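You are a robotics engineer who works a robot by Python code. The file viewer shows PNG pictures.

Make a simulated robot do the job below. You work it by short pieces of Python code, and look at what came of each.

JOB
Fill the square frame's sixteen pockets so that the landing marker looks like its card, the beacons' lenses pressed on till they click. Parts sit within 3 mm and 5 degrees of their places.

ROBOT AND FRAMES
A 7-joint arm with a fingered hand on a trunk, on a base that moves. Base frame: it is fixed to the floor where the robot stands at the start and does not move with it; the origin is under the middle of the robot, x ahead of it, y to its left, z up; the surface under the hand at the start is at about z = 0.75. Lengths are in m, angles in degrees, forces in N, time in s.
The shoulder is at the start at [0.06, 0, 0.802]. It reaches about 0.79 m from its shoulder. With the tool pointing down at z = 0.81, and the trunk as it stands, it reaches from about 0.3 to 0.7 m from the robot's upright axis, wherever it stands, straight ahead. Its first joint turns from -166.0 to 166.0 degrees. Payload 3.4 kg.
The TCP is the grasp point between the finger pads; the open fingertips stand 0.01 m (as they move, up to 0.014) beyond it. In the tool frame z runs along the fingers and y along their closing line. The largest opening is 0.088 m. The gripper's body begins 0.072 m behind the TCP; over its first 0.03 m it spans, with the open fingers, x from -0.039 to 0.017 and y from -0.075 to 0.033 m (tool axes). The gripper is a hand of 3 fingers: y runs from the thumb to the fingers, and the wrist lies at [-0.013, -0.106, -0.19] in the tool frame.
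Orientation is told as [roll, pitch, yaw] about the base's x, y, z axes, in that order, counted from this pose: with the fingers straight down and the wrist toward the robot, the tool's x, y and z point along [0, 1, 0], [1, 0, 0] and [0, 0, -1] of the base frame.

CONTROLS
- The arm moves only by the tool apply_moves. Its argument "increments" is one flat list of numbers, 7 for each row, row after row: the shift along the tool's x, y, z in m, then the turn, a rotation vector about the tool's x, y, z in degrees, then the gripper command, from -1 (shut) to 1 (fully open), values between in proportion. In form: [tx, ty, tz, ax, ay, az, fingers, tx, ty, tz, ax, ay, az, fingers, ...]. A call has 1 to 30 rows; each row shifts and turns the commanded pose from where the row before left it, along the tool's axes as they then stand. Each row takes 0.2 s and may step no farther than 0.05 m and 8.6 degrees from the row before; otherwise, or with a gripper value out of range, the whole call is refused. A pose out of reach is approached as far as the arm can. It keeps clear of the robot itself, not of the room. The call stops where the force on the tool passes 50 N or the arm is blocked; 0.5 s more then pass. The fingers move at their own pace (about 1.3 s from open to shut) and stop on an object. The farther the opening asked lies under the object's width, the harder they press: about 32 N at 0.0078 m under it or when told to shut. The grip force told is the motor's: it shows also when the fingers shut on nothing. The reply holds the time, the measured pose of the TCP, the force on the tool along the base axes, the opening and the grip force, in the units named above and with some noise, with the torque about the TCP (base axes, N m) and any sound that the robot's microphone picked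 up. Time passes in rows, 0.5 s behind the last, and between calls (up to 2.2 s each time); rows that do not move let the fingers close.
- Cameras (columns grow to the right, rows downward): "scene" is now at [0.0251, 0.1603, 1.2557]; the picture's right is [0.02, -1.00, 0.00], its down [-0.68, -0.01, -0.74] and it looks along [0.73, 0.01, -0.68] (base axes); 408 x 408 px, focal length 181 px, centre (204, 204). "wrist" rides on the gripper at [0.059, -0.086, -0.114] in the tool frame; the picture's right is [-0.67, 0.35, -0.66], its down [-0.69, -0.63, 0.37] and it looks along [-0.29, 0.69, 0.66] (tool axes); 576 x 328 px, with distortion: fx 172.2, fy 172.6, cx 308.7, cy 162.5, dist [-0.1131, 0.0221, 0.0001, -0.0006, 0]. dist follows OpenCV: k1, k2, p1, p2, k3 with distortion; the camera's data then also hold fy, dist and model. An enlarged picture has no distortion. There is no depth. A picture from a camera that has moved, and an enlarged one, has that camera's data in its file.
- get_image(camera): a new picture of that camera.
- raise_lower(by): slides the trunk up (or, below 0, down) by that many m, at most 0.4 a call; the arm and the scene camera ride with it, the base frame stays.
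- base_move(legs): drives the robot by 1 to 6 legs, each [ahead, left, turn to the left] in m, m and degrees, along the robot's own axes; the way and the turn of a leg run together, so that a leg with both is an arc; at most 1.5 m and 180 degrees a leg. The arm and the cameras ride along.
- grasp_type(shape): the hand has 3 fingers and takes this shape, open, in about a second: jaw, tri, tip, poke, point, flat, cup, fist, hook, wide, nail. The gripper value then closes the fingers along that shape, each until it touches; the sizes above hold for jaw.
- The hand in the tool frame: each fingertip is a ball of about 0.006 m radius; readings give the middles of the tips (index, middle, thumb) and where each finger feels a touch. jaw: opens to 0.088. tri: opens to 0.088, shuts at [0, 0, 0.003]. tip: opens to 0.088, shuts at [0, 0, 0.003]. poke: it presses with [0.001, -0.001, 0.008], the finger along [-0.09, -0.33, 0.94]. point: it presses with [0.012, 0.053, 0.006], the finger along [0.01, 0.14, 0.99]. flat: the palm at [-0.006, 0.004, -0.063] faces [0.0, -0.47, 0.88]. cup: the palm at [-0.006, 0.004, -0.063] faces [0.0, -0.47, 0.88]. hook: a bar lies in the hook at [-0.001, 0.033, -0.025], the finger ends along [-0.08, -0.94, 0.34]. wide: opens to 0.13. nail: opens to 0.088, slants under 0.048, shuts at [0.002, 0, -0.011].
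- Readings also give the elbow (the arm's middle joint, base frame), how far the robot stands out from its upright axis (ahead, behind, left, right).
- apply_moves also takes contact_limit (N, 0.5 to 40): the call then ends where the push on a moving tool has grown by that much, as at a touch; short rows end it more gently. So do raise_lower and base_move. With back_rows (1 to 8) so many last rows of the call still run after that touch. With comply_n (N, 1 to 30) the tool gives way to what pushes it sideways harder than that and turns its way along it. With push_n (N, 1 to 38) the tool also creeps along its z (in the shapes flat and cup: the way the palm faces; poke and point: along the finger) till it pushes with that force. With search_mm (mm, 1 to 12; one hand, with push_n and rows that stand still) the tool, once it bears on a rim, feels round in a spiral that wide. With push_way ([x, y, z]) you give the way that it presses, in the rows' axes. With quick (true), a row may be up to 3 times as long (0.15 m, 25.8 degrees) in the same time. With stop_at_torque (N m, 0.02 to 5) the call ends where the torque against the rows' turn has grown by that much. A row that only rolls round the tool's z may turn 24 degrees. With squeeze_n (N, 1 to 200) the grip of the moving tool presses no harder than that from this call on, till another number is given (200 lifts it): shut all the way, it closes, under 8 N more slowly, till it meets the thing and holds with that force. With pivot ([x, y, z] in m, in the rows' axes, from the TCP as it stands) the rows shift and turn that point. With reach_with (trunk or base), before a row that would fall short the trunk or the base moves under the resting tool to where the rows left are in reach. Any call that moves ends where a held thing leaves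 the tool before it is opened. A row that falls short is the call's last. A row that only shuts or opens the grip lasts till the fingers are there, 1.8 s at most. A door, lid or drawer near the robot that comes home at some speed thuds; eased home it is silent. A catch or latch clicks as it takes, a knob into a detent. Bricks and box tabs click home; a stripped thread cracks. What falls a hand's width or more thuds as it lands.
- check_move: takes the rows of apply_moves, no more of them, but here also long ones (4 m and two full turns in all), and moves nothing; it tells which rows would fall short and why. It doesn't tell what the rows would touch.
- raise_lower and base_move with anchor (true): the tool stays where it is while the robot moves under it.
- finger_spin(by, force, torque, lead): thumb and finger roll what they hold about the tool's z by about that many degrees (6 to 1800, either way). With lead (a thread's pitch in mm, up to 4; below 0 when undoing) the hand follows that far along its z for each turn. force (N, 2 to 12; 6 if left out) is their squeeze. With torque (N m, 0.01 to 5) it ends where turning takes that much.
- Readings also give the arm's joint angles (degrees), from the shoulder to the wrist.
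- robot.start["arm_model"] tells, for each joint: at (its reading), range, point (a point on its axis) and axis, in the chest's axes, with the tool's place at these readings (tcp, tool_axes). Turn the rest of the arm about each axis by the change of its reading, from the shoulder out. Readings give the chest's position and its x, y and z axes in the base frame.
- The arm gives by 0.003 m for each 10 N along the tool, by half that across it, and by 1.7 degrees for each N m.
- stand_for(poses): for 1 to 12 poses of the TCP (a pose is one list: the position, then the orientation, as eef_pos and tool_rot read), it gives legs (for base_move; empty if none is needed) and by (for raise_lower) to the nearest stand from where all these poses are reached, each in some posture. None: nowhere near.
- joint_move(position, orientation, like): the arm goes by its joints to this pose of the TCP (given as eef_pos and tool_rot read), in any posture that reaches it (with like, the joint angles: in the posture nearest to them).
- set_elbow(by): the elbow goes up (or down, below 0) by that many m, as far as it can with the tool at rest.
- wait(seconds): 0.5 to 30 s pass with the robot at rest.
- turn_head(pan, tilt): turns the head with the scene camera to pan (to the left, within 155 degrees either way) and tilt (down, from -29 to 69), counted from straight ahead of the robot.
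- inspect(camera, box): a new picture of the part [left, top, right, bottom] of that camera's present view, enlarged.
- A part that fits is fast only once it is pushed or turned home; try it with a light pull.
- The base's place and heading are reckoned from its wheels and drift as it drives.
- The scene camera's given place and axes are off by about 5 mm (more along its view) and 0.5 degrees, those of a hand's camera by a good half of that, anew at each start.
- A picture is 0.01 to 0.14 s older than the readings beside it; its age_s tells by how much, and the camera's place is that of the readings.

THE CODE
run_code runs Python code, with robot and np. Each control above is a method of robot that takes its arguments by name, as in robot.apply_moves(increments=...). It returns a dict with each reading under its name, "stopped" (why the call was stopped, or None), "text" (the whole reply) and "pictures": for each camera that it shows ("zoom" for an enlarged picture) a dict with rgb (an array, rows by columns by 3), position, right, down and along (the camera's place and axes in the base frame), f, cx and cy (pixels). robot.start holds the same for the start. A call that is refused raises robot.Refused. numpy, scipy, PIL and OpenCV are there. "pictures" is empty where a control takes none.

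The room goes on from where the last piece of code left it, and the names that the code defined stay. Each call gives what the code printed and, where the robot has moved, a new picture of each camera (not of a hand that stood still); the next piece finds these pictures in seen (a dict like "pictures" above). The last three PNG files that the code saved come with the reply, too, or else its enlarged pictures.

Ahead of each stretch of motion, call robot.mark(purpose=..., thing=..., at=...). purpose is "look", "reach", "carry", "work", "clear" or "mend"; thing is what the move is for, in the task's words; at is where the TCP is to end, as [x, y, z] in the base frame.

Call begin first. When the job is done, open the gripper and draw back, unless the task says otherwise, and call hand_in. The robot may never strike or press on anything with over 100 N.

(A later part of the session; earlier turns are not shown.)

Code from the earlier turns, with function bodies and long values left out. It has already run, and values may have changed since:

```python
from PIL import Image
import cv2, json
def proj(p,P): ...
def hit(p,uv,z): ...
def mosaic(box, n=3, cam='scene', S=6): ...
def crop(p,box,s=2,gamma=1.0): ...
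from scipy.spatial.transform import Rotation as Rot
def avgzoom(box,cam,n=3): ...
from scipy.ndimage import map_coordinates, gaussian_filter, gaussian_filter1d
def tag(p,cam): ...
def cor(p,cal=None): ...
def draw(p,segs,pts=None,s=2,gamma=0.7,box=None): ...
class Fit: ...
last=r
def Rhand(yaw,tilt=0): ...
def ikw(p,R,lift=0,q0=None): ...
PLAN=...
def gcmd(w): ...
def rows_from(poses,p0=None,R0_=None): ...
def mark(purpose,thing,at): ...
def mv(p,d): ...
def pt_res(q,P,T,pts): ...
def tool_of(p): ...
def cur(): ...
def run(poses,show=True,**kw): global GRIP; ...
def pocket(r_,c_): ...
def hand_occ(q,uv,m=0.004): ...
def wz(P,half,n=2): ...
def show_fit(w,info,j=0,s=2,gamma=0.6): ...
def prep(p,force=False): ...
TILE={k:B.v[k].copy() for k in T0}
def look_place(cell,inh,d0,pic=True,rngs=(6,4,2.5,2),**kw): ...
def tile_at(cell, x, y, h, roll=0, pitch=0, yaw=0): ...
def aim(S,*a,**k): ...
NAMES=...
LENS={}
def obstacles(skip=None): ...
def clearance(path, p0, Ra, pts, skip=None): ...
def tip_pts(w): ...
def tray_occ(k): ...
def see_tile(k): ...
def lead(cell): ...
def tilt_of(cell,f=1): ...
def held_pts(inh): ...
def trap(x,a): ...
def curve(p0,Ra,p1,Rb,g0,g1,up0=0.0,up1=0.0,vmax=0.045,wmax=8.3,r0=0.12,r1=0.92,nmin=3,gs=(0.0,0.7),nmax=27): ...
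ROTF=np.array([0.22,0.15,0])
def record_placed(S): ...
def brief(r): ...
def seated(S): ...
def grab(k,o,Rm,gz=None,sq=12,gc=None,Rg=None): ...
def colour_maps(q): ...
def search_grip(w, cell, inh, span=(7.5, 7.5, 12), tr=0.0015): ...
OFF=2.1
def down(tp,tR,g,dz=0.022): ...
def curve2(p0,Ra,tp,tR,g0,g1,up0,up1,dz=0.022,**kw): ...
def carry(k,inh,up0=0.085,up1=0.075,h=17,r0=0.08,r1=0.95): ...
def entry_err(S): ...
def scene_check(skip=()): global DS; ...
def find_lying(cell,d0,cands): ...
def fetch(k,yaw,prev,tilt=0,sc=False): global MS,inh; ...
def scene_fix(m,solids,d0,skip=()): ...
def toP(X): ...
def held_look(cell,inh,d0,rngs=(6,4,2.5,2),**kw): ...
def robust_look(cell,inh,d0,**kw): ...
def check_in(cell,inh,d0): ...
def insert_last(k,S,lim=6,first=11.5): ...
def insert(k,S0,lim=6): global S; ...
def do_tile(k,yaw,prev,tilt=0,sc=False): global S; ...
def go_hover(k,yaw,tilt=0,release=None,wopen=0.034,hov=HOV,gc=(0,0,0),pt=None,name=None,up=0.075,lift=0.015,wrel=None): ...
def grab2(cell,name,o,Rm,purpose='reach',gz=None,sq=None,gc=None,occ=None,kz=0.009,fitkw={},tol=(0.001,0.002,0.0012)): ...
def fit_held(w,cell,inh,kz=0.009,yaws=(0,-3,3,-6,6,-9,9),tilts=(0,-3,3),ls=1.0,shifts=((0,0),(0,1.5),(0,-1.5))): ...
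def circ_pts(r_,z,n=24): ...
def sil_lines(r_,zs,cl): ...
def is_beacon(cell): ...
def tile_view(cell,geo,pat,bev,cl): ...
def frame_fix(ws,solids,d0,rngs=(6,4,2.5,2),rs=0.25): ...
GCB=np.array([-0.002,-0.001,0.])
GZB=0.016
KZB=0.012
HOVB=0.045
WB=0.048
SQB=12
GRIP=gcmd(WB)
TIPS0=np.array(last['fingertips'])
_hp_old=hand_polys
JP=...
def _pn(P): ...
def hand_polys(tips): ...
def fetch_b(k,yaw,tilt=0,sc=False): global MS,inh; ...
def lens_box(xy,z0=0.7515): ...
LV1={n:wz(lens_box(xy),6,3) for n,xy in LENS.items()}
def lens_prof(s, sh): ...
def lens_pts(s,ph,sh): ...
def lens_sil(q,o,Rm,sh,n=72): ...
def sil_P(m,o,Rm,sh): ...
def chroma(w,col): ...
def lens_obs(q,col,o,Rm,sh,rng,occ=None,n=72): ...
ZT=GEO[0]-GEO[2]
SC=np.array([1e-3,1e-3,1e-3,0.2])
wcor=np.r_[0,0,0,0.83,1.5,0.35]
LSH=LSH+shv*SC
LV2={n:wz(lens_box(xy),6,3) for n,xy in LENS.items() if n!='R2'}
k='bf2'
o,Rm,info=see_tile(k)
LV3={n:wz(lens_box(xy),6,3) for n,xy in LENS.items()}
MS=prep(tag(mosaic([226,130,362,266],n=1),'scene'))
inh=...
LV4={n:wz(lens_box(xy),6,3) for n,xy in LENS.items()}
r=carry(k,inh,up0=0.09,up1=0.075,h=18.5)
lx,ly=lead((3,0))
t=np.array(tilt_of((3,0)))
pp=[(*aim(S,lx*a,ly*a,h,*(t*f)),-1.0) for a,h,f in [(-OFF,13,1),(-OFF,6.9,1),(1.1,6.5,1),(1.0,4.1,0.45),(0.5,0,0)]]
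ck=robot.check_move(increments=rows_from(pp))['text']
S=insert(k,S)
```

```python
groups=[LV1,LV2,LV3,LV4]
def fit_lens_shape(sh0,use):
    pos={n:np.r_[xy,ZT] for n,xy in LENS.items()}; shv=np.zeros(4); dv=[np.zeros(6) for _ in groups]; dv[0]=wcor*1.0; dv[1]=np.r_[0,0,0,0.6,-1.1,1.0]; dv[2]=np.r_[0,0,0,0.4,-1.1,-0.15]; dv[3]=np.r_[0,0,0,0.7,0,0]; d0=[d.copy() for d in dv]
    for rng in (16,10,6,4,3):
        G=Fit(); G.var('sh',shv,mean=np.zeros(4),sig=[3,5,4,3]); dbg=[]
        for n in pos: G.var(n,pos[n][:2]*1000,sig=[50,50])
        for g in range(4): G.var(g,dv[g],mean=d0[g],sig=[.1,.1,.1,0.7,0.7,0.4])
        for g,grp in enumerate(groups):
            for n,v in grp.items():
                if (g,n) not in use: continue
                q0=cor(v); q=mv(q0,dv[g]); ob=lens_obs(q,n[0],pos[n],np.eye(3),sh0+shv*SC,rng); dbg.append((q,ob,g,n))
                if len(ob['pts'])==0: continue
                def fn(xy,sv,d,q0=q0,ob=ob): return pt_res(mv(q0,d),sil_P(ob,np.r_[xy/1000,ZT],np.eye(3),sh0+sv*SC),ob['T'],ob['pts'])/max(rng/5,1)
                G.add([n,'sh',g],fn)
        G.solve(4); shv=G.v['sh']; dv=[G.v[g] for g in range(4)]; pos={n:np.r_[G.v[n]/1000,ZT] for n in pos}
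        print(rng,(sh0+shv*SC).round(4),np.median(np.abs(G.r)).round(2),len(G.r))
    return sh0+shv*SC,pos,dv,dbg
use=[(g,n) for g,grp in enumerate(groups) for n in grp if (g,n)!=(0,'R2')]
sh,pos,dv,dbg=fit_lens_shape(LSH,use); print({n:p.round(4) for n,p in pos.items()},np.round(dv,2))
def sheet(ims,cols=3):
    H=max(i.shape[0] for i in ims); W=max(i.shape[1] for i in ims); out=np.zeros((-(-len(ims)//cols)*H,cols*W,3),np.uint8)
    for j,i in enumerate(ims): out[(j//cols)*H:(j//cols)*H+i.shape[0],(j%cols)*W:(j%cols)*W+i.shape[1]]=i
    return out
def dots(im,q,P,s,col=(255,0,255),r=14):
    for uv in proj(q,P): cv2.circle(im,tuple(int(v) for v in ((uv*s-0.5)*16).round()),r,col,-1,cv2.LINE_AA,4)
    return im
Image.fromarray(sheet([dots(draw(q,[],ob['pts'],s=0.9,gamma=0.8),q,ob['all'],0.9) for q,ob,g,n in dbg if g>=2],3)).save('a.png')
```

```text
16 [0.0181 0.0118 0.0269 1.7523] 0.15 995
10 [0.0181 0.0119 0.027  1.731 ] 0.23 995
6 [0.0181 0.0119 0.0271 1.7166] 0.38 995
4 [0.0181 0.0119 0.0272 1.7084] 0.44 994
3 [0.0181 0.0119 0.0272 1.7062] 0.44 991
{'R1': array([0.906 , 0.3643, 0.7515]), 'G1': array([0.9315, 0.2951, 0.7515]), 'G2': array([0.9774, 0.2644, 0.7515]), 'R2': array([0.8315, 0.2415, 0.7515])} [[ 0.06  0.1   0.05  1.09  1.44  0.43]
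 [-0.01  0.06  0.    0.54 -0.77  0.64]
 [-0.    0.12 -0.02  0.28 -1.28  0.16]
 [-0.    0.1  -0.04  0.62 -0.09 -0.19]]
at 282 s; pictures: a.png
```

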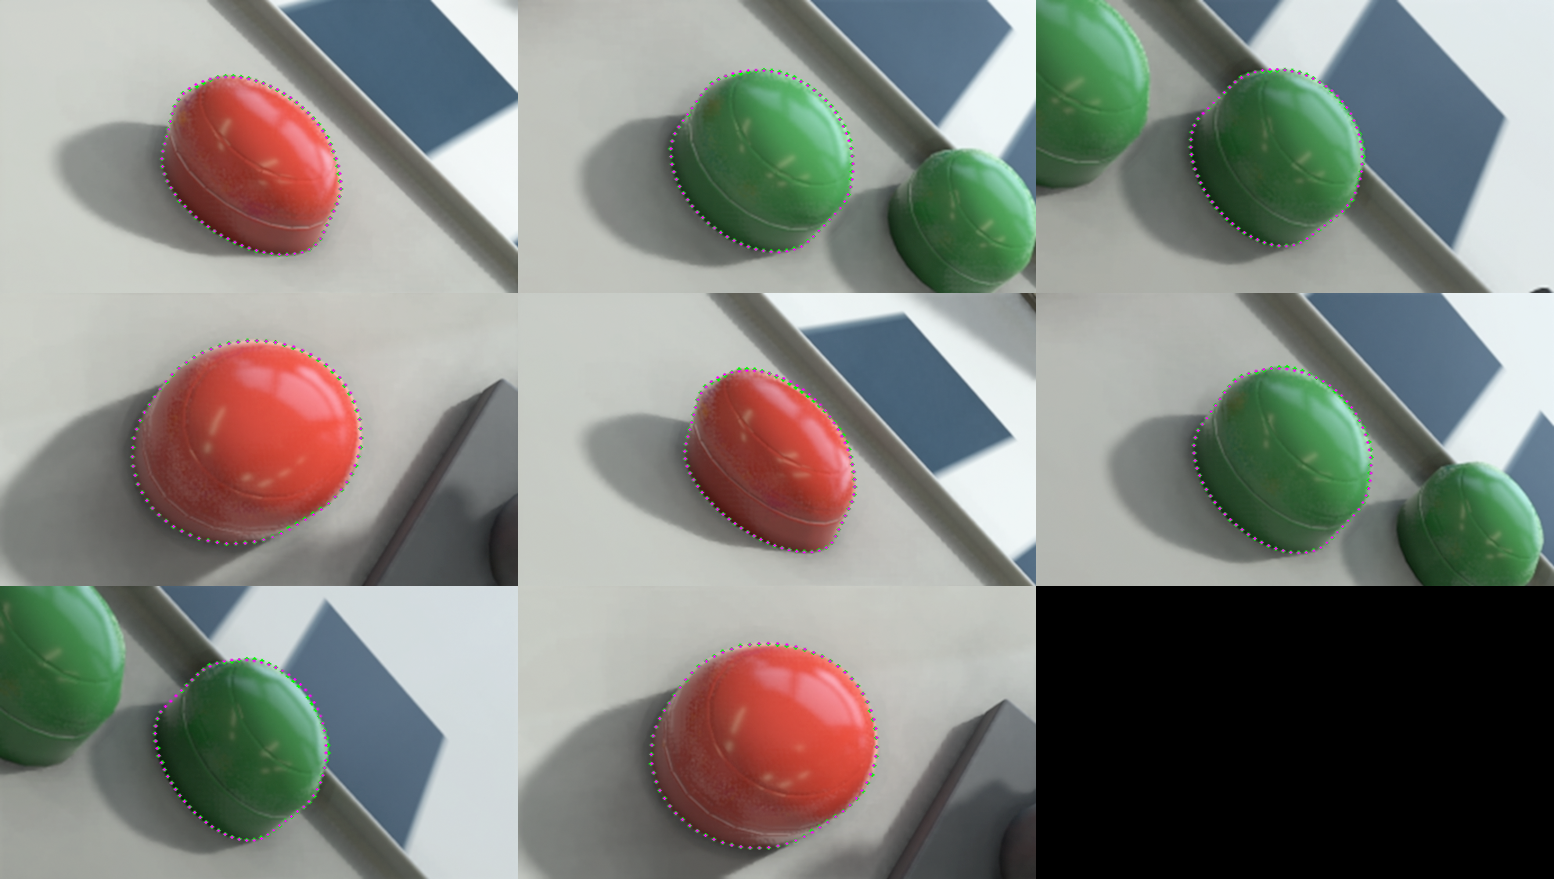

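```python
LSH=sh.copy()
for n in pos: LENS[n]=pos[n][:2].copy()
ims=[]
for q,ob,g,n in dbg:
    if (g,n) not in [(1,'G1'),(3,'G1'),(3,'R1'),(3,'G2'),(3,'R2'),(1,'G2')]: continue
    cl=q['position']-pos[n]; a0=np.arctan2(cl[1],cl[0]); ph=a0+np.radians(np.linspace(-70,70,420)); z=np.linspace(0.026,-0.001,405)
    sg=np.linspace(0,2,400); rr,zz=lens_prof(sg,LSH); r_=np.interp(z,zz,rr)
    P=np.stack([r_[:,None]*np.cos(ph),r_[:,None]*np.sin(ph),z[:,None]+0*ph],-1)+pos[n]; uv=proj(q,P)-0.5
    im=np.stack([map_coordinates(q['rgb'][...,c].astype(float),[uv[...,1],uv[...,0]],order=1) for c in range(3)],-1); im=(255*(im/255)**0.7).astype(np.uint8).copy()
    for zt in range(0,26,2):
        y=int((0.026-zt/1000)/0.027*404); cv2.line(im,(0,y),(14,y),(255,255,255),1); cv2.putText(im,str(zt),(16,y+4),0,0.4,(255,255,255),1)
    ims.append(im)
Image.fromarray(sheet(ims,3)).save('a.png')
print(np.c_[np.arange(0,28,2),np.interp(np.arange(0,28,2)/1000,zz,rr)*1000].round(1))
```

```text
[[ 0.  18.1]
 [ 2.  18.1]
 [ 4.  18.1]
 [ 6.  18.1]
 [ 8.  18.1]
 [10.  18.1]
 [12.  18.1]
 [14.  17.7]
 [16.  16.9]
 [18.  15.8]
 [20.  14.2]
 [22.  12.2]
 [24.   9.4]
 [26.   5.5]]
at 282 s; pictures: a.png
```

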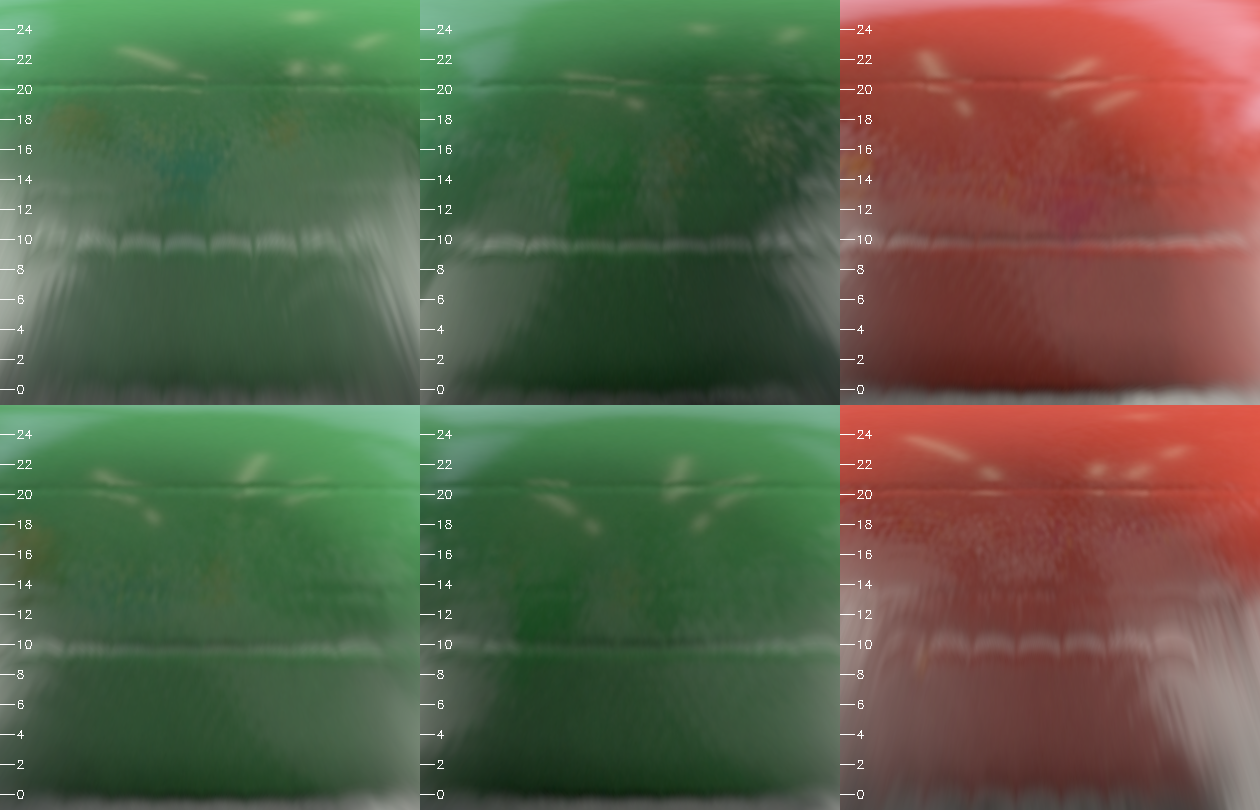

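```python
p0,Ra=cur(); SH=np.array([0.330,0.038])
for n,xy in LENS.items():
    yaw=np.degrees(np.arctan2(*(xy-SH)[::-1])); print(n,xy.round(4),'radial',yaw.round(1),'dist',np.linalg.norm(xy-SH).round(3))
    for tilt in (0,2,4,6,8):
        out=[]
        for hz in (0.013,0.05):
            Rg=Rhand(yaw,tilt); tp=np.r_[xy,ZT+hz]; path=curve2(p0,Ra,tp,Rg,0,0,0.09,0.05)
            t=robot.check_move(increments=rows_from(path,p0,Ra))['text']; q_,e_=ikw(tp,Rg,0.045)
            out.append(('ok' if 'every row' in t else t.split('\n')[0][:90],q_[3].round(1),round(e_,4)))
        print('   ',tilt,out)
        if all(o_[0]=='ok' for o_ in out) and out[1][1]>40: break
for c in [(0,0),(0,3),(3,0),(3,3)]: print(c,pocket(*c).round(4),np.degrees(np.arctan2(*(pocket(*c)-SH)[::-1])).round(1),np.linalg.norm(pocket(*c)-SH).round(3))
print([j['range'] for j in robot.start['arm_model']['joints']] if 'joints' in robot.start['arm_model'] else robot.start['arm_model'])
```

```text
R1 [0.906  0.3643] radial 29.5 dist 0.662
    0 [('ok', np.float64(40.8), np.float64(0.0)), ('would fall short: row 17 (row 17: the arm is stretched; short by 0.006 m and 0.0 degrees; ', np.float64(35.8), np.float64(0.0))]
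    2 [('ok', np.float64(46.3), np.float64(0.0)), ('ok', np.float64(42.4), np.float64(0.0))]
G1 [0.9315 0.2951] radial 23.1 dist 0.654
    0 [('ok', np.float64(46.9), np.float64(0.0)), ('ok', np.float64(42.9), np.float64(0.0))]
G2 [0.9774 0.2644] radial 19.3 dist 0.686
    0 [('would fall short: row 15, 16 (row 15: the arm is stretched; short by 0.007 m and 0.0 degre', np.float64(13.8), np.float64(6.4803)), ('would fall short: row 15, 16 (row 15: the arm is stretched; short by 0.02 m and 0.0 degree', np.float64(13.8), np.float64(10.6377))]
    2 [('would fall short: row 16 (row 16: the arm is stretched; short by 0.016 m and 0.0 degrees; ', np.float64(13.8), np.float64(0.7283)), ('would fall short: row 15, 16 (row 15: the arm is stretched; short by 0.01 m and 0.0 degree', np.float64(13.8), np.float64(4.7922))]
    4 [('would fall short: row 16 (row 16: the arm is stretched; short by 0.005 m and 0.0 degrees; ', np.float64(30.3), np.float64(0.0)), ('would fall short: row 16 (row 16: the arm is stretched; short by 0.019 m and 0.0 degrees; ', np.float64(21.3), np.float64(0.0))]
    6 [('ok', np.float64(37.9), np.float64(0.0)), ('would fall short: row 16 (row 16: the arm is stretched; short by 0.009 m and 0.0 degrees; ', np.float64(33.1), np.float64(0.0))]
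    8 [('ok', np.float64(43.5), np.float64(0.0)), ('ok', np.float64(39.9), np.float64(0.0))]
R2 [0.8315 0.2415] radial 22.1 dist 0.541
    0 [('ok', np.float64(94.5), np.float64(0.0)), ('ok', np.float64(92.4), np.float64(0.0))]
(0, 0) [ 0.7863 -0.0413] -9.9 0.463
(0, 3) [ 0.8542 -0.2219] -26.4 0.585
(3, 0) [ 0.6058 -0.1092] -28.1 0.313
(3, 3) [ 0.6736 -0.2898] -43.6 0.475
{'at': [-0.38, -1.51, 0.62, 64.14, -0.6, 80.38, 0.91], 'range': [[-164.0, 164.0], [-84.0, 118.0], [-147.0, 147.0], [2.0, 147.0], [-164.0, 164.0], [-115.0, 115.0], [-172.0, 172.0]], 'point': [[0.0603, -0.0004, -0.1532], [0.0604, -0.0004, 0.0003], [0.0584, -0.0005, 0.0784], [0.0879, 0.0, 0.2615], [0.1604, 0.0012, 0.3376], [0.348, 0.0045, 0.4346], [0.3901, 0.0045, 0.3787]], 'axis': [[-0.0005, 0.0006, -1.0], [-0.0067, 1.0, 0.0006], [-0.0259, -0.0007, 0.9997], [-0.0175, 0.9998, 0.0003], [0.8881, 0.0155, 0.4594], [-0.0127, 0.9999, -0.009], [0.6014, 0.0005, -0.7989]], 'slides': [False, False, False, False, False, False, False], 'tcp': [0.4538, 0.0173, 0.2448], 'tool_axes': [[-0.0001, 1.0, 0.0006], [1.0, 0.0001, -0.0005], [-0.0005, 0.0006, -1.0]]}
at 282 s; pictures: scene, wrist
```

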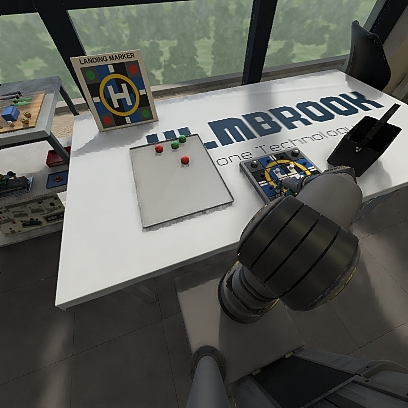

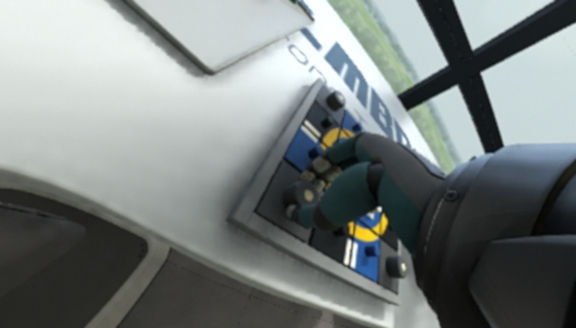

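```python
ML2=prep(tag(avgzoom([146,124,214,192],'scene',6),'scene'))
q=mv(cor(ML2),np.r_[0,0,0,-3.98,-2.0,2.3])
for n in LENS:
    ob=lens_obs(q,n[0],np.r_[LENS[n],ZT],np.eye(3),LSH,4); print(n,np.median(np.abs(pt_res(q,ob['P'],ob['T'],ob['pts']))).round(2))
A,B=hit(q,np.array([[0,415],[925,222]])/3,ZT); print(A,B); d=(B-A)[:2]; d/=np.linalg.norm(d); nrm=np.array([-d[1],d[0]]); print(np.degrees(np.arctan2(nrm[1],nrm[0])))
for n in LENS: print(n,((A[:2]-LENS[n])@nrm).round(4))
im=draw(q,[(A,B),(A+[0,0,0.01],B+[0,0,0.01])],None,s=3,gamma=0.8); Image.fromarray(im[:800]).save('a.png')
ims=[]
for qq,ob,g,n in dbg:
    if (g,n) in [(1,'G2'),(0,'G2'),(3,'G2'),(3,'R1')]: ims.append(draw(qq,[(A,B),(A+[0,0,0.01],B+[0,0,0.01])],None,s=1.1,gamma=0.8))
Image.fromarray(sheet(ims,2)).save('b.png')
```

```text
R1 1.33
G1 1.34
G2 1.34
R2 1.46
[0.92939109 0.42958888 0.75150975] [1.01148278 0.1930584  0.75150975]
19.140150534373074
R1 0.0435
G1 0.0421
G2 0.0088
R2 0.1541
at 282 s; pictures: a.png, b.png
```

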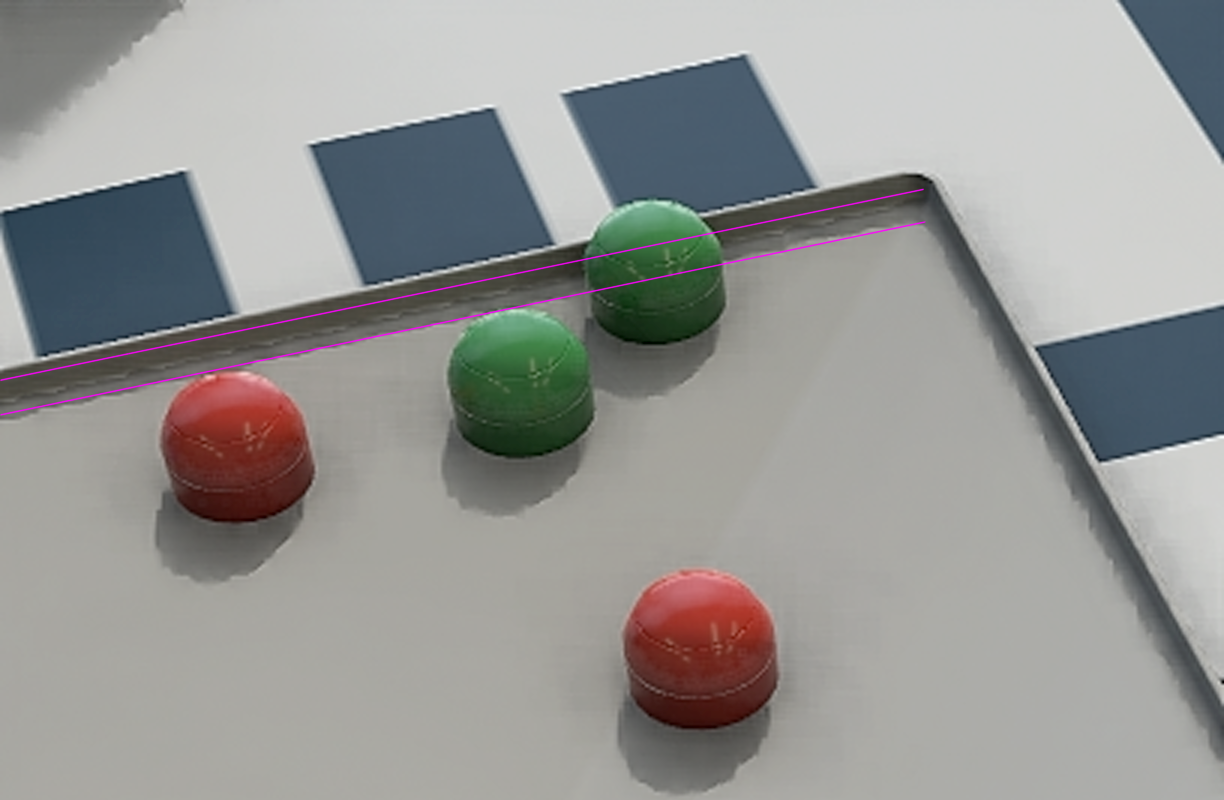

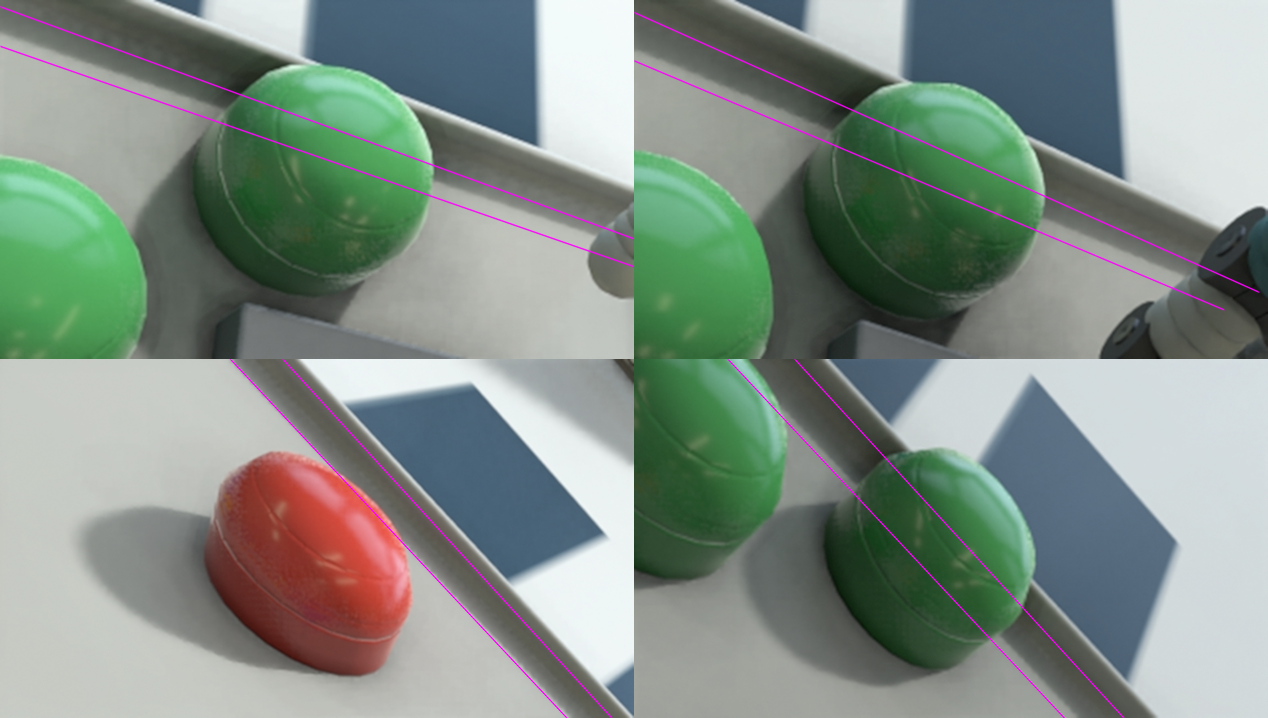

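```python
V={(g,n):qq for qq,ob,g,n in dbg}
obs=[(V[(0,'G2')],np.array([[205,28],[620,183]])/1.1),(V[(1,'G2')],(np.array([[805,30],[1200,211]])-[634,0])/1.1),(V[(3,'G2')],(np.array([[810,362],[1150,708]])-[634,359])/1.1),(V[(3,'R1')],(np.array([[345,403],[512,581]])-[0,359])/1.1),(q,np.array([[36,356],[812,188]])/3)]
for z in (0.756,0.758,0.760,0.762,0.764):
    print(z,[((hit(qq,uv,z)[:,:2]-LENS['G2'])@np.array([np.cos(np.radians(20.2)),np.sin(np.radians(20.2))])*1000).round(1) for qq,uv in obs])
Image.fromarray(sheet([crop(V[kk],[0,0,576,326],1.3,0.6) for kk in [(0,'G2'),(1,'G2'),(2,'G2'),(3,'G2')]],2)).save('b.png')
```

```text
0.756 [array([22.9, 23.3]), array([25.4, 26.1]), array([21.9, 27.3]), array([28.2, 29.3]), array([26.6, 26.3])]
0.758 [array([21.5, 21.8]), array([23.6, 24.3]), array([18.5, 23.8]), array([24.8, 25.8]), array([23.7, 23.4])]
0.76 [array([20. , 20.4]), array([21.7, 22.4]), array([15.1, 20.4]), array([21.3, 22.3]), array([20.9, 20.5])]
0.762 [array([18.6, 18.9]), array([19.9, 20.5]), array([11.8, 16.9]), array([17.8, 18.9]), array([18. , 17.6])]
0.764 [array([17.2, 17.5]), array([18. , 18.7]), array([ 8.4, 13.5]), array([14.4, 15.4]), array([15.1, 14.7])]
at 282 s; pictures: b.png
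```

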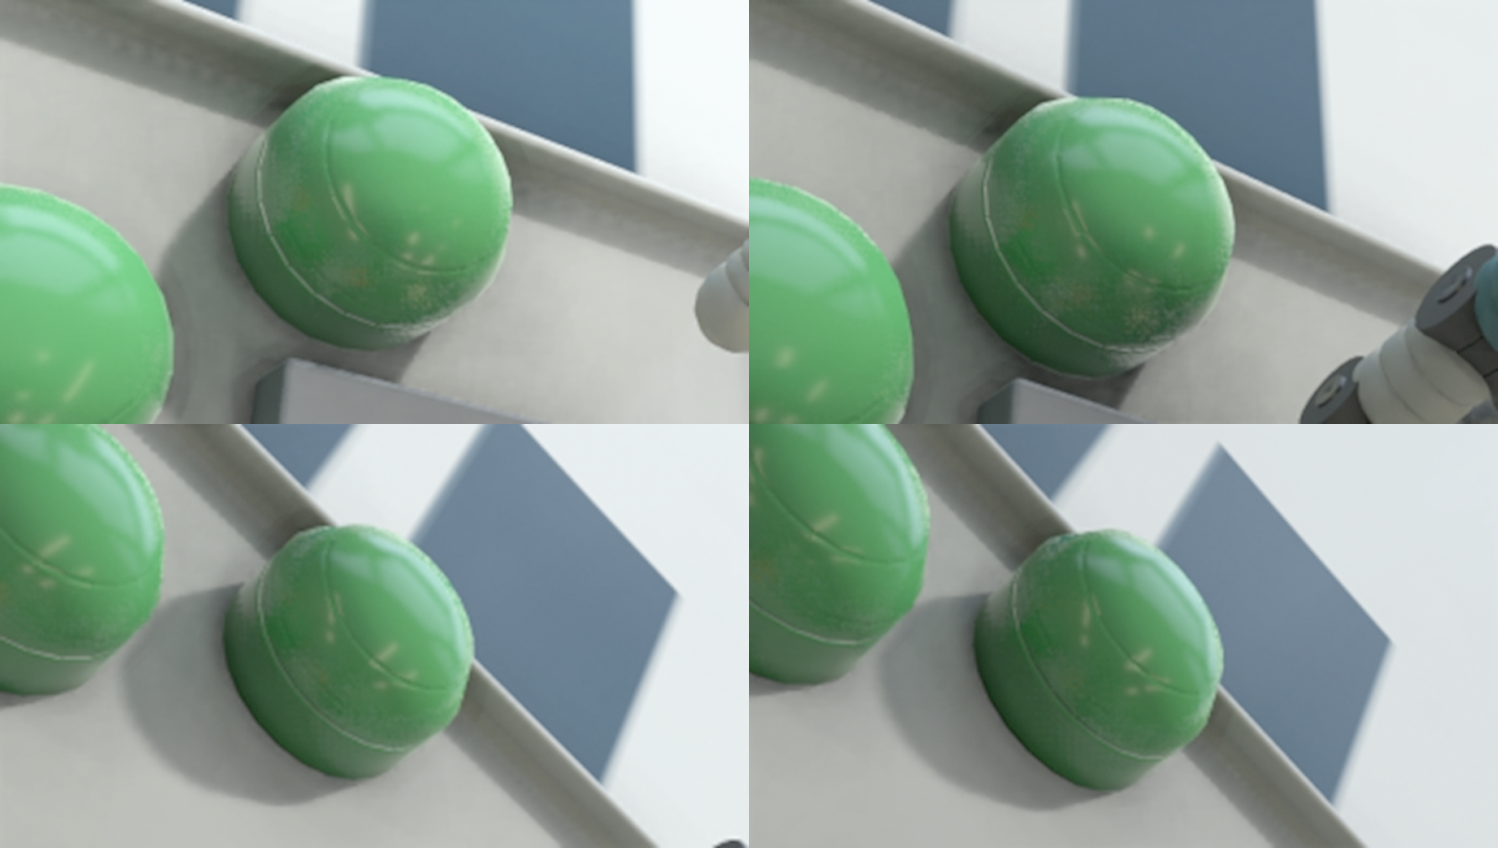

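```python
def ridge(q,P,T,rng,sign,img,minmag=0.25,sg=1.3):
    uv=proj(q,P); d=proj(q,P+T*1e-4)-uv; d/=np.linalg.norm(d,axis=1,keepdims=True); nn=np.stack([-d[:,1],d[:,0]],1)
    s=np.arange(-rng-4,rng+4.01,0.25); a=np.arange(-3,3.1,1.0)
    Q=uv[:,None,None,:]+s[None,:,None,None]*nn[:,None,None,:]+a[None,None,:,None]*d[:,None,None,:]-0.5
    prof=map_coordinates(img,[Q[...,1],Q[...,0]],order=1,mode='nearest').mean(2); prof=prof-prof.mean(1,keepdims=True)
    g=-sign*gaussian_filter1d(prof,sg*4,axis=1,order=2,mode='nearest')*16
    pk=np.zeros_like(g,bool); pk[:,1:-1]=(g[:,1:-1]>g[:,:-2])&(g[:,1:-1]>=g[:,2:]); pk&=(np.abs(s)<=rng)[None]&(g>minmag)
    sc_=np.where(pk,np.sqrt(np.abs(g))*np.exp(-0.5*(s/(0.9*rng))**2)[None],0); j=sc_.argmax(1); good=sc_.max(1)>0
    out=uv+nn*s[j][:,None]; out[~good]=np.nan; return out
RING=np.array([[0.0178,0.0099],[0.0138,0.0205]])
def ring_obs(q,o,Rm,rng,occ=None,ring=None):
    ring=RING if ring is None else ring; cl=Rm.T@(q['position']-o); out=[]
    if 'lum' not in q: q['lum']=(q['fl'][0]+q['fl'][1]+q['fl'][2])/3
    for j,(sign,nz,lim) in enumerate(((1,0,0.22),(-1,0.65,0.3))):
        P,T=circ_pts(*ring[j],60); N_=np.c_[P[:,:2]/ring[j][0]*np.sqrt(1-nz*nz),np.full(60,nz)]; v=cl-P; v/=np.linalg.norm(v,axis=1,keepdims=True)
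        ok=(N_*v).sum(1)>lim; ok&=(N_[:,:2]*v[:,:2]).sum(1)>0; P,T=P[ok],T[ok]
        if len(P)==0: continue
        uv=proj(q,P@Rm.T+o); ok=~hand_occ(q,uv,0.012)
        if occ is not None: ok&=occ(uv)
        P,T=P[ok],T[ok]
        if len(P)==0: continue
        pts=ridge(q,P@Rm.T+o,T@Rm.T,rng,sign,q['lum']); ok=~np.isnan(pts[:,0]); out.append(dict(j=j,P=P[ok],T=T[ok],pts=pts[ok],tot=len(P),all=P@Rm.T+o))
    return out
rv=np.zeros(4)
for rng in (4,3,2):
    G=Fit(); G.var('r',rv,mean=np.zeros(4),sig=[1,1,1,1]); ro=[]
    for qq,ob,g,n in dbg:
        for rb in ring_obs(qq,pos[n],np.eye(3),rng,ring=RING+rv.reshape(2,2)/1000):
            if len(rb['P'])==0: continue
            u=rb['P'][:,:2]/np.linalg.norm(rb['P'][:,:2],axis=1,keepdims=True)
            def fn(rv,qq=qq,rb=rb,u=u,n=n):
                r_,z=(RING+rv.reshape(2,2)/1000)[rb['j']]; return pt_res(qq,np.c_[u*r_,np.full(len(u),z)]+pos[n],rb['T'],rb['pts'])/0.7
            G.add(['r'],fn); ro.append((g,n,rb))
    G.solve(3); rv=G.v['r']; print(rv.round(2),np.median(np.abs(G.r)).round(2),len(G.r))
RING=RING+rv.reshape(2,2)/1000; print(RING)
def fit_lens(w,col,o,Rm,sig=(0.2,0.2,4,4,1),rngs=(14,9,6,4,3),occ=None,kz=0.010,d0=None,cam=None):
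    q=cor(w) if cam is None else cam; oc=None if occ is None else occ(q); piv=o+Rm@[0,0,kz]; d=np.zeros(5) if d0 is None else np.array(d0,float)
    def pose(d):
        Q=Rot.from_rotvec(np.radians([d[0],d[1],0])).as_matrix(); return piv+d[2:]/1000+Q@(o-piv),Q@Rm
    for rng in rngs:
        o1,R1=pose(d); G=Fit(); G.var('d',d,mean=np.zeros(5),sig=list(sig)); ob=lens_obs(q,col,o1,R1,LSH,rng,occ=oc,n=90); sg=max(rng/5,0.8); tot=ob['tot']; pts=[ob['pts']]; al=[ob['all']]
        if len(ob['pts']): G.add(['d'],lambda d,ob=ob:pt_res(q,sil_P(ob,*pose(d),LSH),ob['T'],ob['pts'])/sg)
        if rng<=6:
            for rb in ring_obs(q,o1,R1,min(rng,5),occ=oc):
                tot+=rb['tot']; al.append(rb['all'])
                if len(rb['P'])==0: continue
                def fn(d,rb=rb): o2,R2_=pose(d); return pt_res(q,rb['P']@R2_.T+o2,rb['T']@R2_.T,rb['pts'])/sg
                G.add(['d'],fn); pts.append(rb['pts'])
        G.solve(3); d=G.v['d']
    o1,R1=pose(d); return o1,R1,dict(res=np.median(np.abs(G.r))*sg,n=len(G.r),tot=tot,score=np.exp(-0.5*(G.r/1.5)**2).sum()/max(tot,1),sd=G.sd['d'],pts=[np.vstack(pts)],P=np.vstack(al),d=d)
ims=[]
for qq,ob,g,n in dbg:
    o1,R1,info=fit_lens(None,n[0],pos[n]+[0.001,-0.001,0],np.eye(3),sig=(5,5,4,4,3),cam=qq); print(g,n,info['d'].round(2),info['sd'].round(2),round(info['score'],2),info['n'])
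    if n in('G1','R2'): ims.append(dots(draw(qq,[],info['pts'][0],s=0.9,gamma=0.8),qq,info['P'],0.9))
Image.fromarray(sheet(ims,3)).save('a.png')
```

```text
[ 0.04 -0.5  -0.04  0.3 ] 0.51 641
[ 0.04 -0.5  -0.03  0.35] 0.39 628
[ 0.04 -0.51 -0.03  0.35] 0.37 608
[[0.01783996 0.00939281]
 [0.0137703  0.02084902]]
0 R1 [ 0.17  3.46 -0.36  1.18 -1.05] [0.19 0.21 0.04 0.05 0.12] 0.64 106
0 G1 [ 0.08  0.12 -0.83  0.98 -0.5 ] [0.13 0.12 0.05 0.02 0.14] 0.9 130
0 G2 [ 0.04 -0.24 -1.16  1.02  0.26] [0.14 0.14 0.1  0.04 0.14] 0.89 134
1 R1 [ 1.98  2.55 -0.53  0.96 -0.54] [0.2  0.26 0.04 0.05 0.11] 0.56 108
1 G1 [-0.14 -0.28 -1.06  0.99  0.04] [0.13 0.12 0.06 0.02 0.11] 0.92 132
1 G2 [-0.24 -0.51 -1.37  1.15  0.48] [0.14 0.16 0.12 0.04 0.13] 0.78 127
2 R1 [ 0.25  0.11 -1.03  0.97  0.01] [0.16 0.16 0.13 0.13 0.15] 0.89 140
2 G1 [-0.05 -0.26 -0.96  1.03  0.06] [0.14 0.15 0.14 0.06 0.15] 0.91 141
2 G2 [ 0.02 -0.14 -1.05  0.97  0.02] [0.14 0.17 0.2  0.04 0.16] 0.89 140
2 R2 [ 1.5  -3.01 -1.39  0.85  0.29] [0.18 0.13 0.05 0.02 0.14] 0.78 112
3 R1 [-0.18  0.25 -0.92  1.07 -0.08] [0.17 0.17 0.14 0.15 0.14] 0.83 141
3 G1 [-0.   -0.05 -1.06  0.99  0.04] [0.13 0.16 0.15 0.07 0.13] 0.89 141
3 G2 [-0.1   0.17 -0.93  0.98  0.01] [0.14 0.19 0.23 0.05 0.15] 0.76 132
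3 R2 [ 0.04  0.05 -0.98  1.01 -0.06] [0.13 0.11 0.05 0.02 0.11] 0.9 129
at 282 s; pictures: a.png
```

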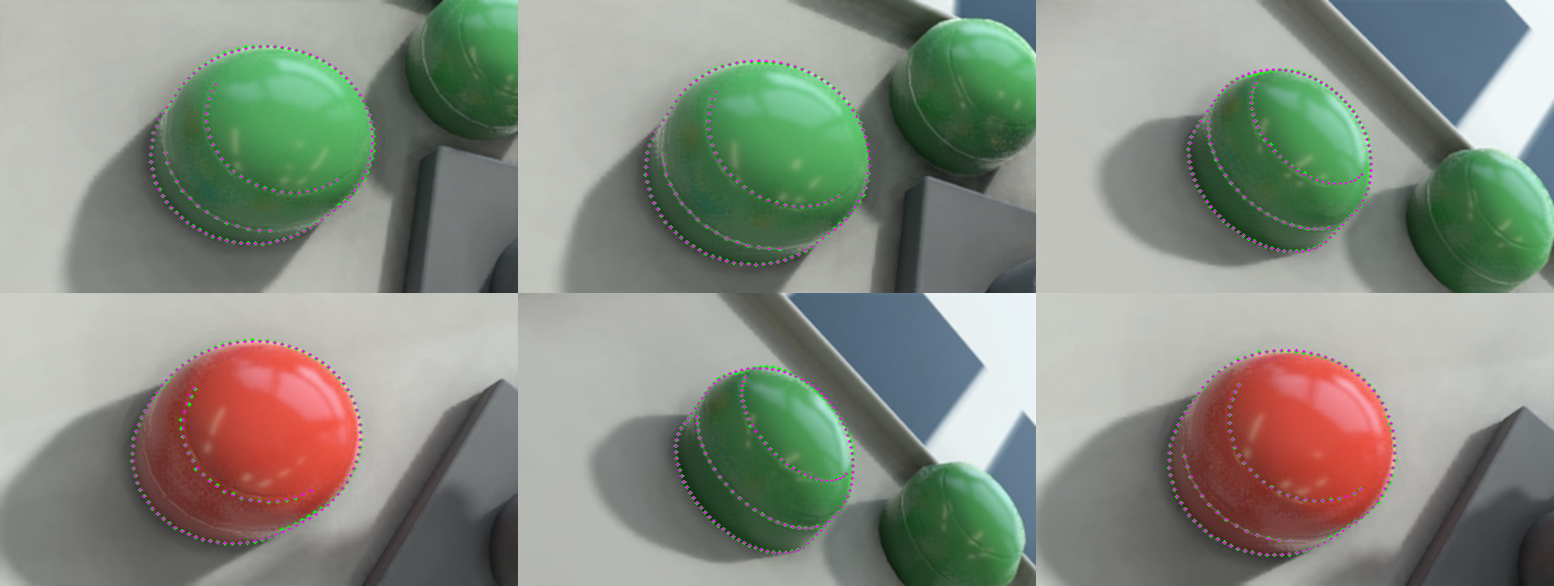

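```python
def fit_lens1(q,col,o,Rm,sig,t0,oc=None,kz=0.010,rngs=(14,9,6,4,3)):
    piv=o+Rm@[0,0,kz]; d=np.r_[t0,0,0,0.]
    def pose(d):
        Q=Rot.from_rotvec(np.radians([d[0],d[1],0])).as_matrix(); return piv+d[2:]/1000+Q@(o-piv),Q@Rm
    for rng in rngs:
        o1,R1=pose(d); G=Fit(); fix=rng>6
        G.var('d',d,mean=np.r_[t0,0,0,0] if fix else np.zeros(5),sig=[0.03,0.03,*sig[2:]] if fix else list(sig))
        ob=lens_obs(q,col,o1,R1,LSH,rng,occ=oc,n=90); sg=max(rng/5,0.8); tot=ob['tot']; pts=[ob['pts']]; al=[ob['all']]
        if len(ob['pts'])<6: return o,Rm,dict(score=0,d=d,n=0,res=9,sd=d*0,pts=[ob['pts']],P=ob['all'],tot=tot)
        G.add(['d'],lambda d,ob=ob:pt_res(q,sil_P(ob,*pose(d),LSH),ob['T'],ob['pts'])/sg)
        if not fix:
            for rb in ring_obs(q,o1,R1,min(rng,5),occ=oc):
                tot+=rb['tot']; al.append(rb['all'])
                if len(rb['P'])==0: continue
                def fn(d,rb=rb): o2,R2_=pose(d); return pt_res(q,rb['P']@R2_.T+o2,rb['T']@R2_.T,rb['pts'])/sg
                G.add(['d'],fn); pts.append(rb['pts'])
        G.solve(3); d=G.v['d']
    o1,R1=pose(d); return o1,R1,dict(res=np.median(np.abs(G.r))*sg,n=len(G.r),tot=tot,score=np.exp(-0.5*(G.r/1.5)**2).sum()/max(tot,1),sd=G.sd['d'],pts=[np.vstack(pts)],P=np.vstack(al),d=d)
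def fit_lens(w,col,o,Rm,sig=(0.1,0.1,4,4,1),occ=None,cam=None,tilts=((0,0),),**kw):
    q=cor(w) if cam is None else cam; oc=None if occ is None else occ(q); best=None
    for t0 in tilts:
        c=fit_lens1(q,col,o,Rm,sig,t0,oc,**kw)
        if best is None or c[2]['score']>best[2]['score']+0.01: best=c
        if best[2]['score']>0.87: break
    return best
TL=[(0,0),(3,0),(-3,0),(0,3),(0,-3),(3,3),(-3,3),(3,-3),(-3,-3),(6,0),(-6,0),(0,6),(0,-6)]
def lens_hull(o,Rm): return lens_pts(*[a.ravel() for a in np.meshgrid([0,1,1.3,1.6,2],np.linspace(0,2*np.pi,16,endpoint=False))],LSH)@Rm.T+o
def see_lens(n,o,sig=(0.1,0.1,4,4,1.2),save='z1.png'):
    w=wz(lens_hull(o,np.eye(3)),14,3); o1,R1,info=fit_lens(w,n[0],o,np.eye(3),sig,rngs=(22,14,9,6,4,3)); pt_,Rt_=tool_of(w)
    print('lens',o1.round(4),'change',info['d'].round(2),'score',round(info['score'],2),info['n'],'grip point in tool',(Rt_.T@(o1+[0,0,LK]-pt_)).round(4))
    Image.fromarray(show_fit(w,info,0,1.4)).save(save); return o1,info
LNAME={'R':'red lens','G':'green lens'}; WL=0.053; LK=0.010; GCL=np.array([-0.0015,-0.001,0.003])
assert seated(S); record_placed(S)
n='R2'
r=go_hover(n,18,0,release='beacon base',gc=GCL*[1,1,0],wopen=WL,pt=np.r_[LENS[n],ZT+0.045],name=LNAME[n[0]],up=0.08,lift=0.022,wrel=WB); assert not r['stopped']
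oL,info=see_lens(n,np.r_[LENS[n],ZT])
```

```text
rows 18 clearance (np.float64(0.0107), (3, 0), 2) every row is in reach
t 287.7 F [0.2, -0.2, 0.7] w 0.0523 gf 0.0 q [27.9, 27.6, 37.6, 89.1, -34.0, 34.7, 26.3] chest [0.2746, 0.0184, 0.847]
    at [0.8309 0.2446 0.7941] miss mm [-1.11  1.28 -2.42] deg [ 0.07  0.33 -0.07]
lens [0.8321 0.2416 0.7515] change [-0.01 -0.02  0.58  0.07  0.02] score 0.89 90 grip point in tool [-0.0033  0.0004  0.0325]
at 288 s; pictures: scene, wrist, z1.png
```

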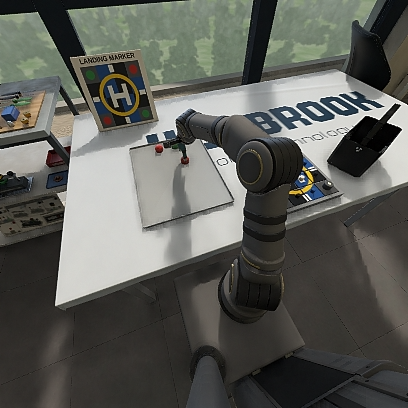

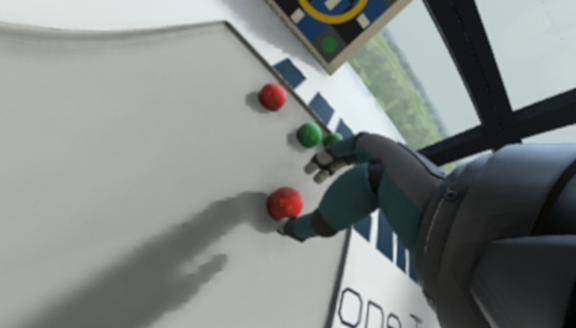

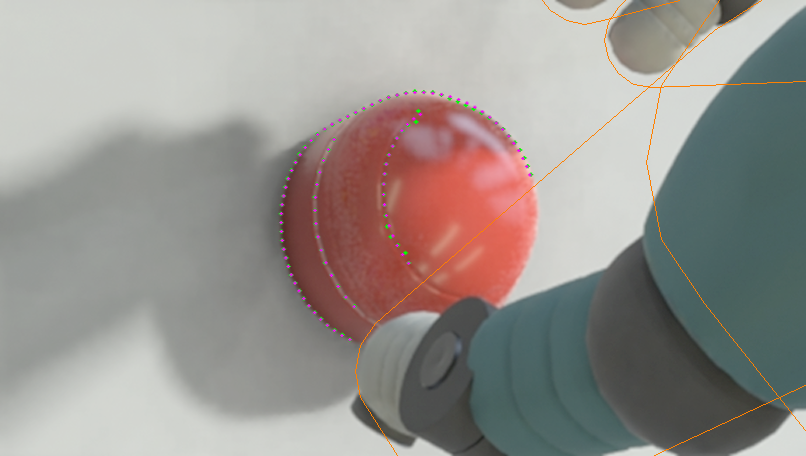

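```python
def hand_polys(tips):
    if last.get('shape')!='jaw' or last['width']>0.06: return _hp_old(tips)
    out=[]
    for j,pl in JP:
        if j is None: out.append(pl.astype(np.float32)); continue
        sh=_pn(tips[j])-_pn(TIPS0[j]); dd=np.linalg.norm(pl-_pn(TIPS0[j]),axis=1); f=np.clip(1.15-dd/0.6,0.3,1)[:,None]; out.append((pl+sh*f).astype(np.float32))
    t=np.linspace(0,2*np.pi,16,endpoint=False); cir=np.stack([np.cos(t),np.sin(t)],1)
    fx=lambda u,v,r:(np.array([u-308.7,v-162.5])+r*cir)/172.2
    out.append(cv2.convexHull(np.vstack([fx(420,200,55),fx(700,200,150),fx(480,330,50),fx(385,165,25)]).astype(np.float32))[:,0])
    return out
def down_lens(n,oL,lk=LK,gc=GCL):
    p0,Rg=cur(); tp=oL+[0,0,lk]-Rg@gc+[0,0,0.0004]; d=tp-p0
    path=[(p0+d*np.array([a,a,b]),Rg,GRIP) for a,b in((0.7,0.3),(1,0.72),(1,0.94),(1,1))]
    mark('reach',LNAME[n[0]],tp); r=run(path)
    o1,info=see_lens(n,oL,sig=(0.1,0.1,3,3,1.5)); pt_,Rt_=cur(); e=Rt_.T@(o1+[0,0,lk]-pt_)-gc; print('off by mm',(e*1000).round(2),last['fingertips'])
    return o1,e
o1,e=down_lens(n,oL)
```

```text
t 288.9 F [-0.4, 0.4, -0.5] w 0.0523 gf 0.1 q [26.2, 29.4, 34.8, 91.4, -36.5, 30.4, 28.8] chest [0.2746, 0.0184, 0.847]
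    at [0.8328 0.2424 0.7652] miss mm [ 0.14 -0.89  0.22] deg [ 0.01 -0.04 -0.07]
lens [0.832  0.2414 0.7514] change [-0.04 -0.07 -0.15 -0.21 -0.16] score 0.8 105 grip point in tool [-0.0008 -0.0011  0.0038]
off by mm [ 0.73 -0.05  0.78] [[0.005, 0.0318, 0.0035], [-0.0104, 0.0324, 0.0035], [-0.0001, -0.0325, 0.003]]
at 289 s; pictures: scene, wrist, z1.png
```

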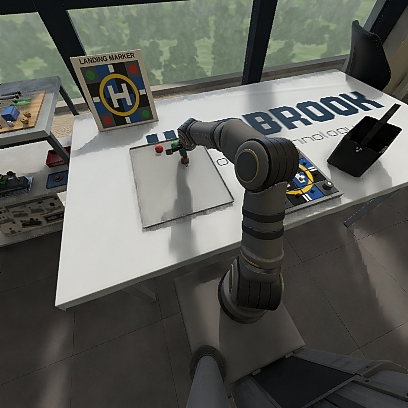

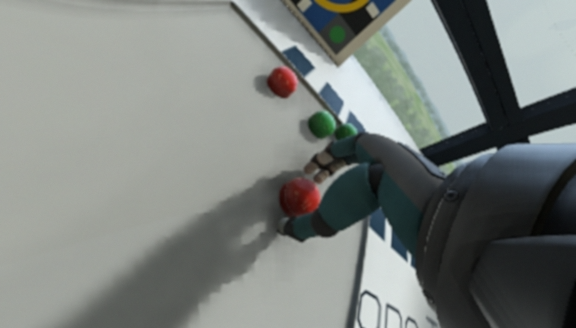

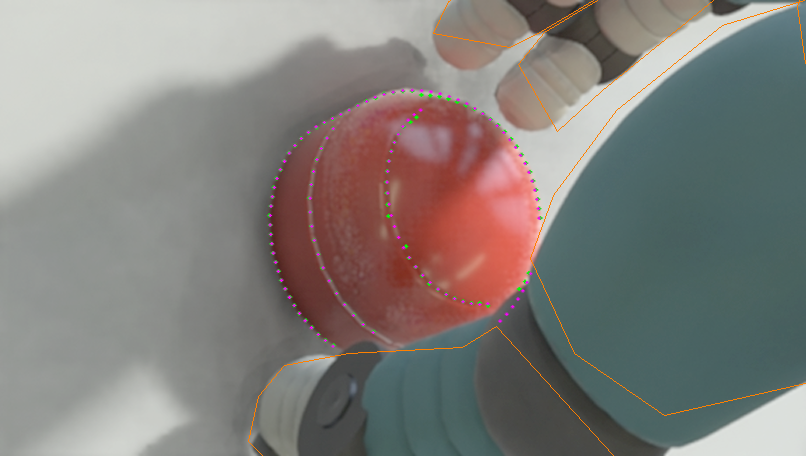

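```python
SQL=20
def held_lens(n,inh,save='z1.png',sig=(2.5,2.5,2,2,1.5),tilts=TL):
    pt_,Rt_=cur(); o,Rm=pt_+Rt_@inh[0],Rt_@inh[1]; w=wz(lens_hull(o,Rm),14,3); pt_,Rt_=tool_of(w); o,Rm=pt_+Rt_@inh[0],Rt_@inh[1]
    o1,R1,info=fit_lens(w,n[0],o,Rm,sig,tilts=tilts); new=(Rt_.T@(o1-pt_),Rt_.T@R1)
    print('held lens: grip point in tool',(new[0]+new[1]@[0,0,LK]).round(4),'axis in tool',new[1][:,2].round(3),'change',info['d'].round(2),'score',round(info['score'],2),info['n'])
    if save: Image.fromarray(show_fit(w,info,0,1.4)).save(save)
    return new,w,info
def close_lens(n,o1,e,tol=(0.0018,0.0022,0.0016)):
    pt_,Rt_=cur(); e=np.where(np.abs(e)>np.array(tol),e*0.7,0); tp=pt_+Rt_@e
    r=run(([(tp,Rt_,gcmd(last['width']-0.005))] if e.any() else [])+[(tp,Rt_,-1.0)],squeeze_n=SQL)
    pt2,Rt2=cur(); inh,w,info=held_lens(n,(Rt2.T@(o1-pt2),Rt2.T.copy())); print(last['fingertips']); return inh
inh=close_lens(n,o1,e)
```

```text
t 290.5 F [0.3, -0.1, 1.0] w 0.0295 gf 14.1 q [26.3, 29.4, 34.8, 91.4, -36.4, 30.5, 28.7] chest [0.2745, 0.0184, 0.847]
    mean force: [0.02, -0.07, -0.01]
    touch: [[0.0037, 0.0156, 0.0037], [-0.0078, 0.0157, 0.0035], [0.0, -0.019, 0.0048]]
    at [0.8326 0.2423 0.7657] miss mm [-0.21 -0.14  0.5 ] deg [-0.02  0.01  0.  ]
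held lens: grip point in tool [-0.0009 -0.0011  0.0037] axis in tool [ 0.005 -0.011 -1.   ] change [-0.04 -0.37 -0.25 -0.24  0.63] score 0.89 66
[[0.0049, 0.0192, 0.0026], [-0.0095, 0.0193, 0.0035], [0.0003, -0.0219, 0.0016]]
at 291 s; pictures: scene, wrist, z1.png
```

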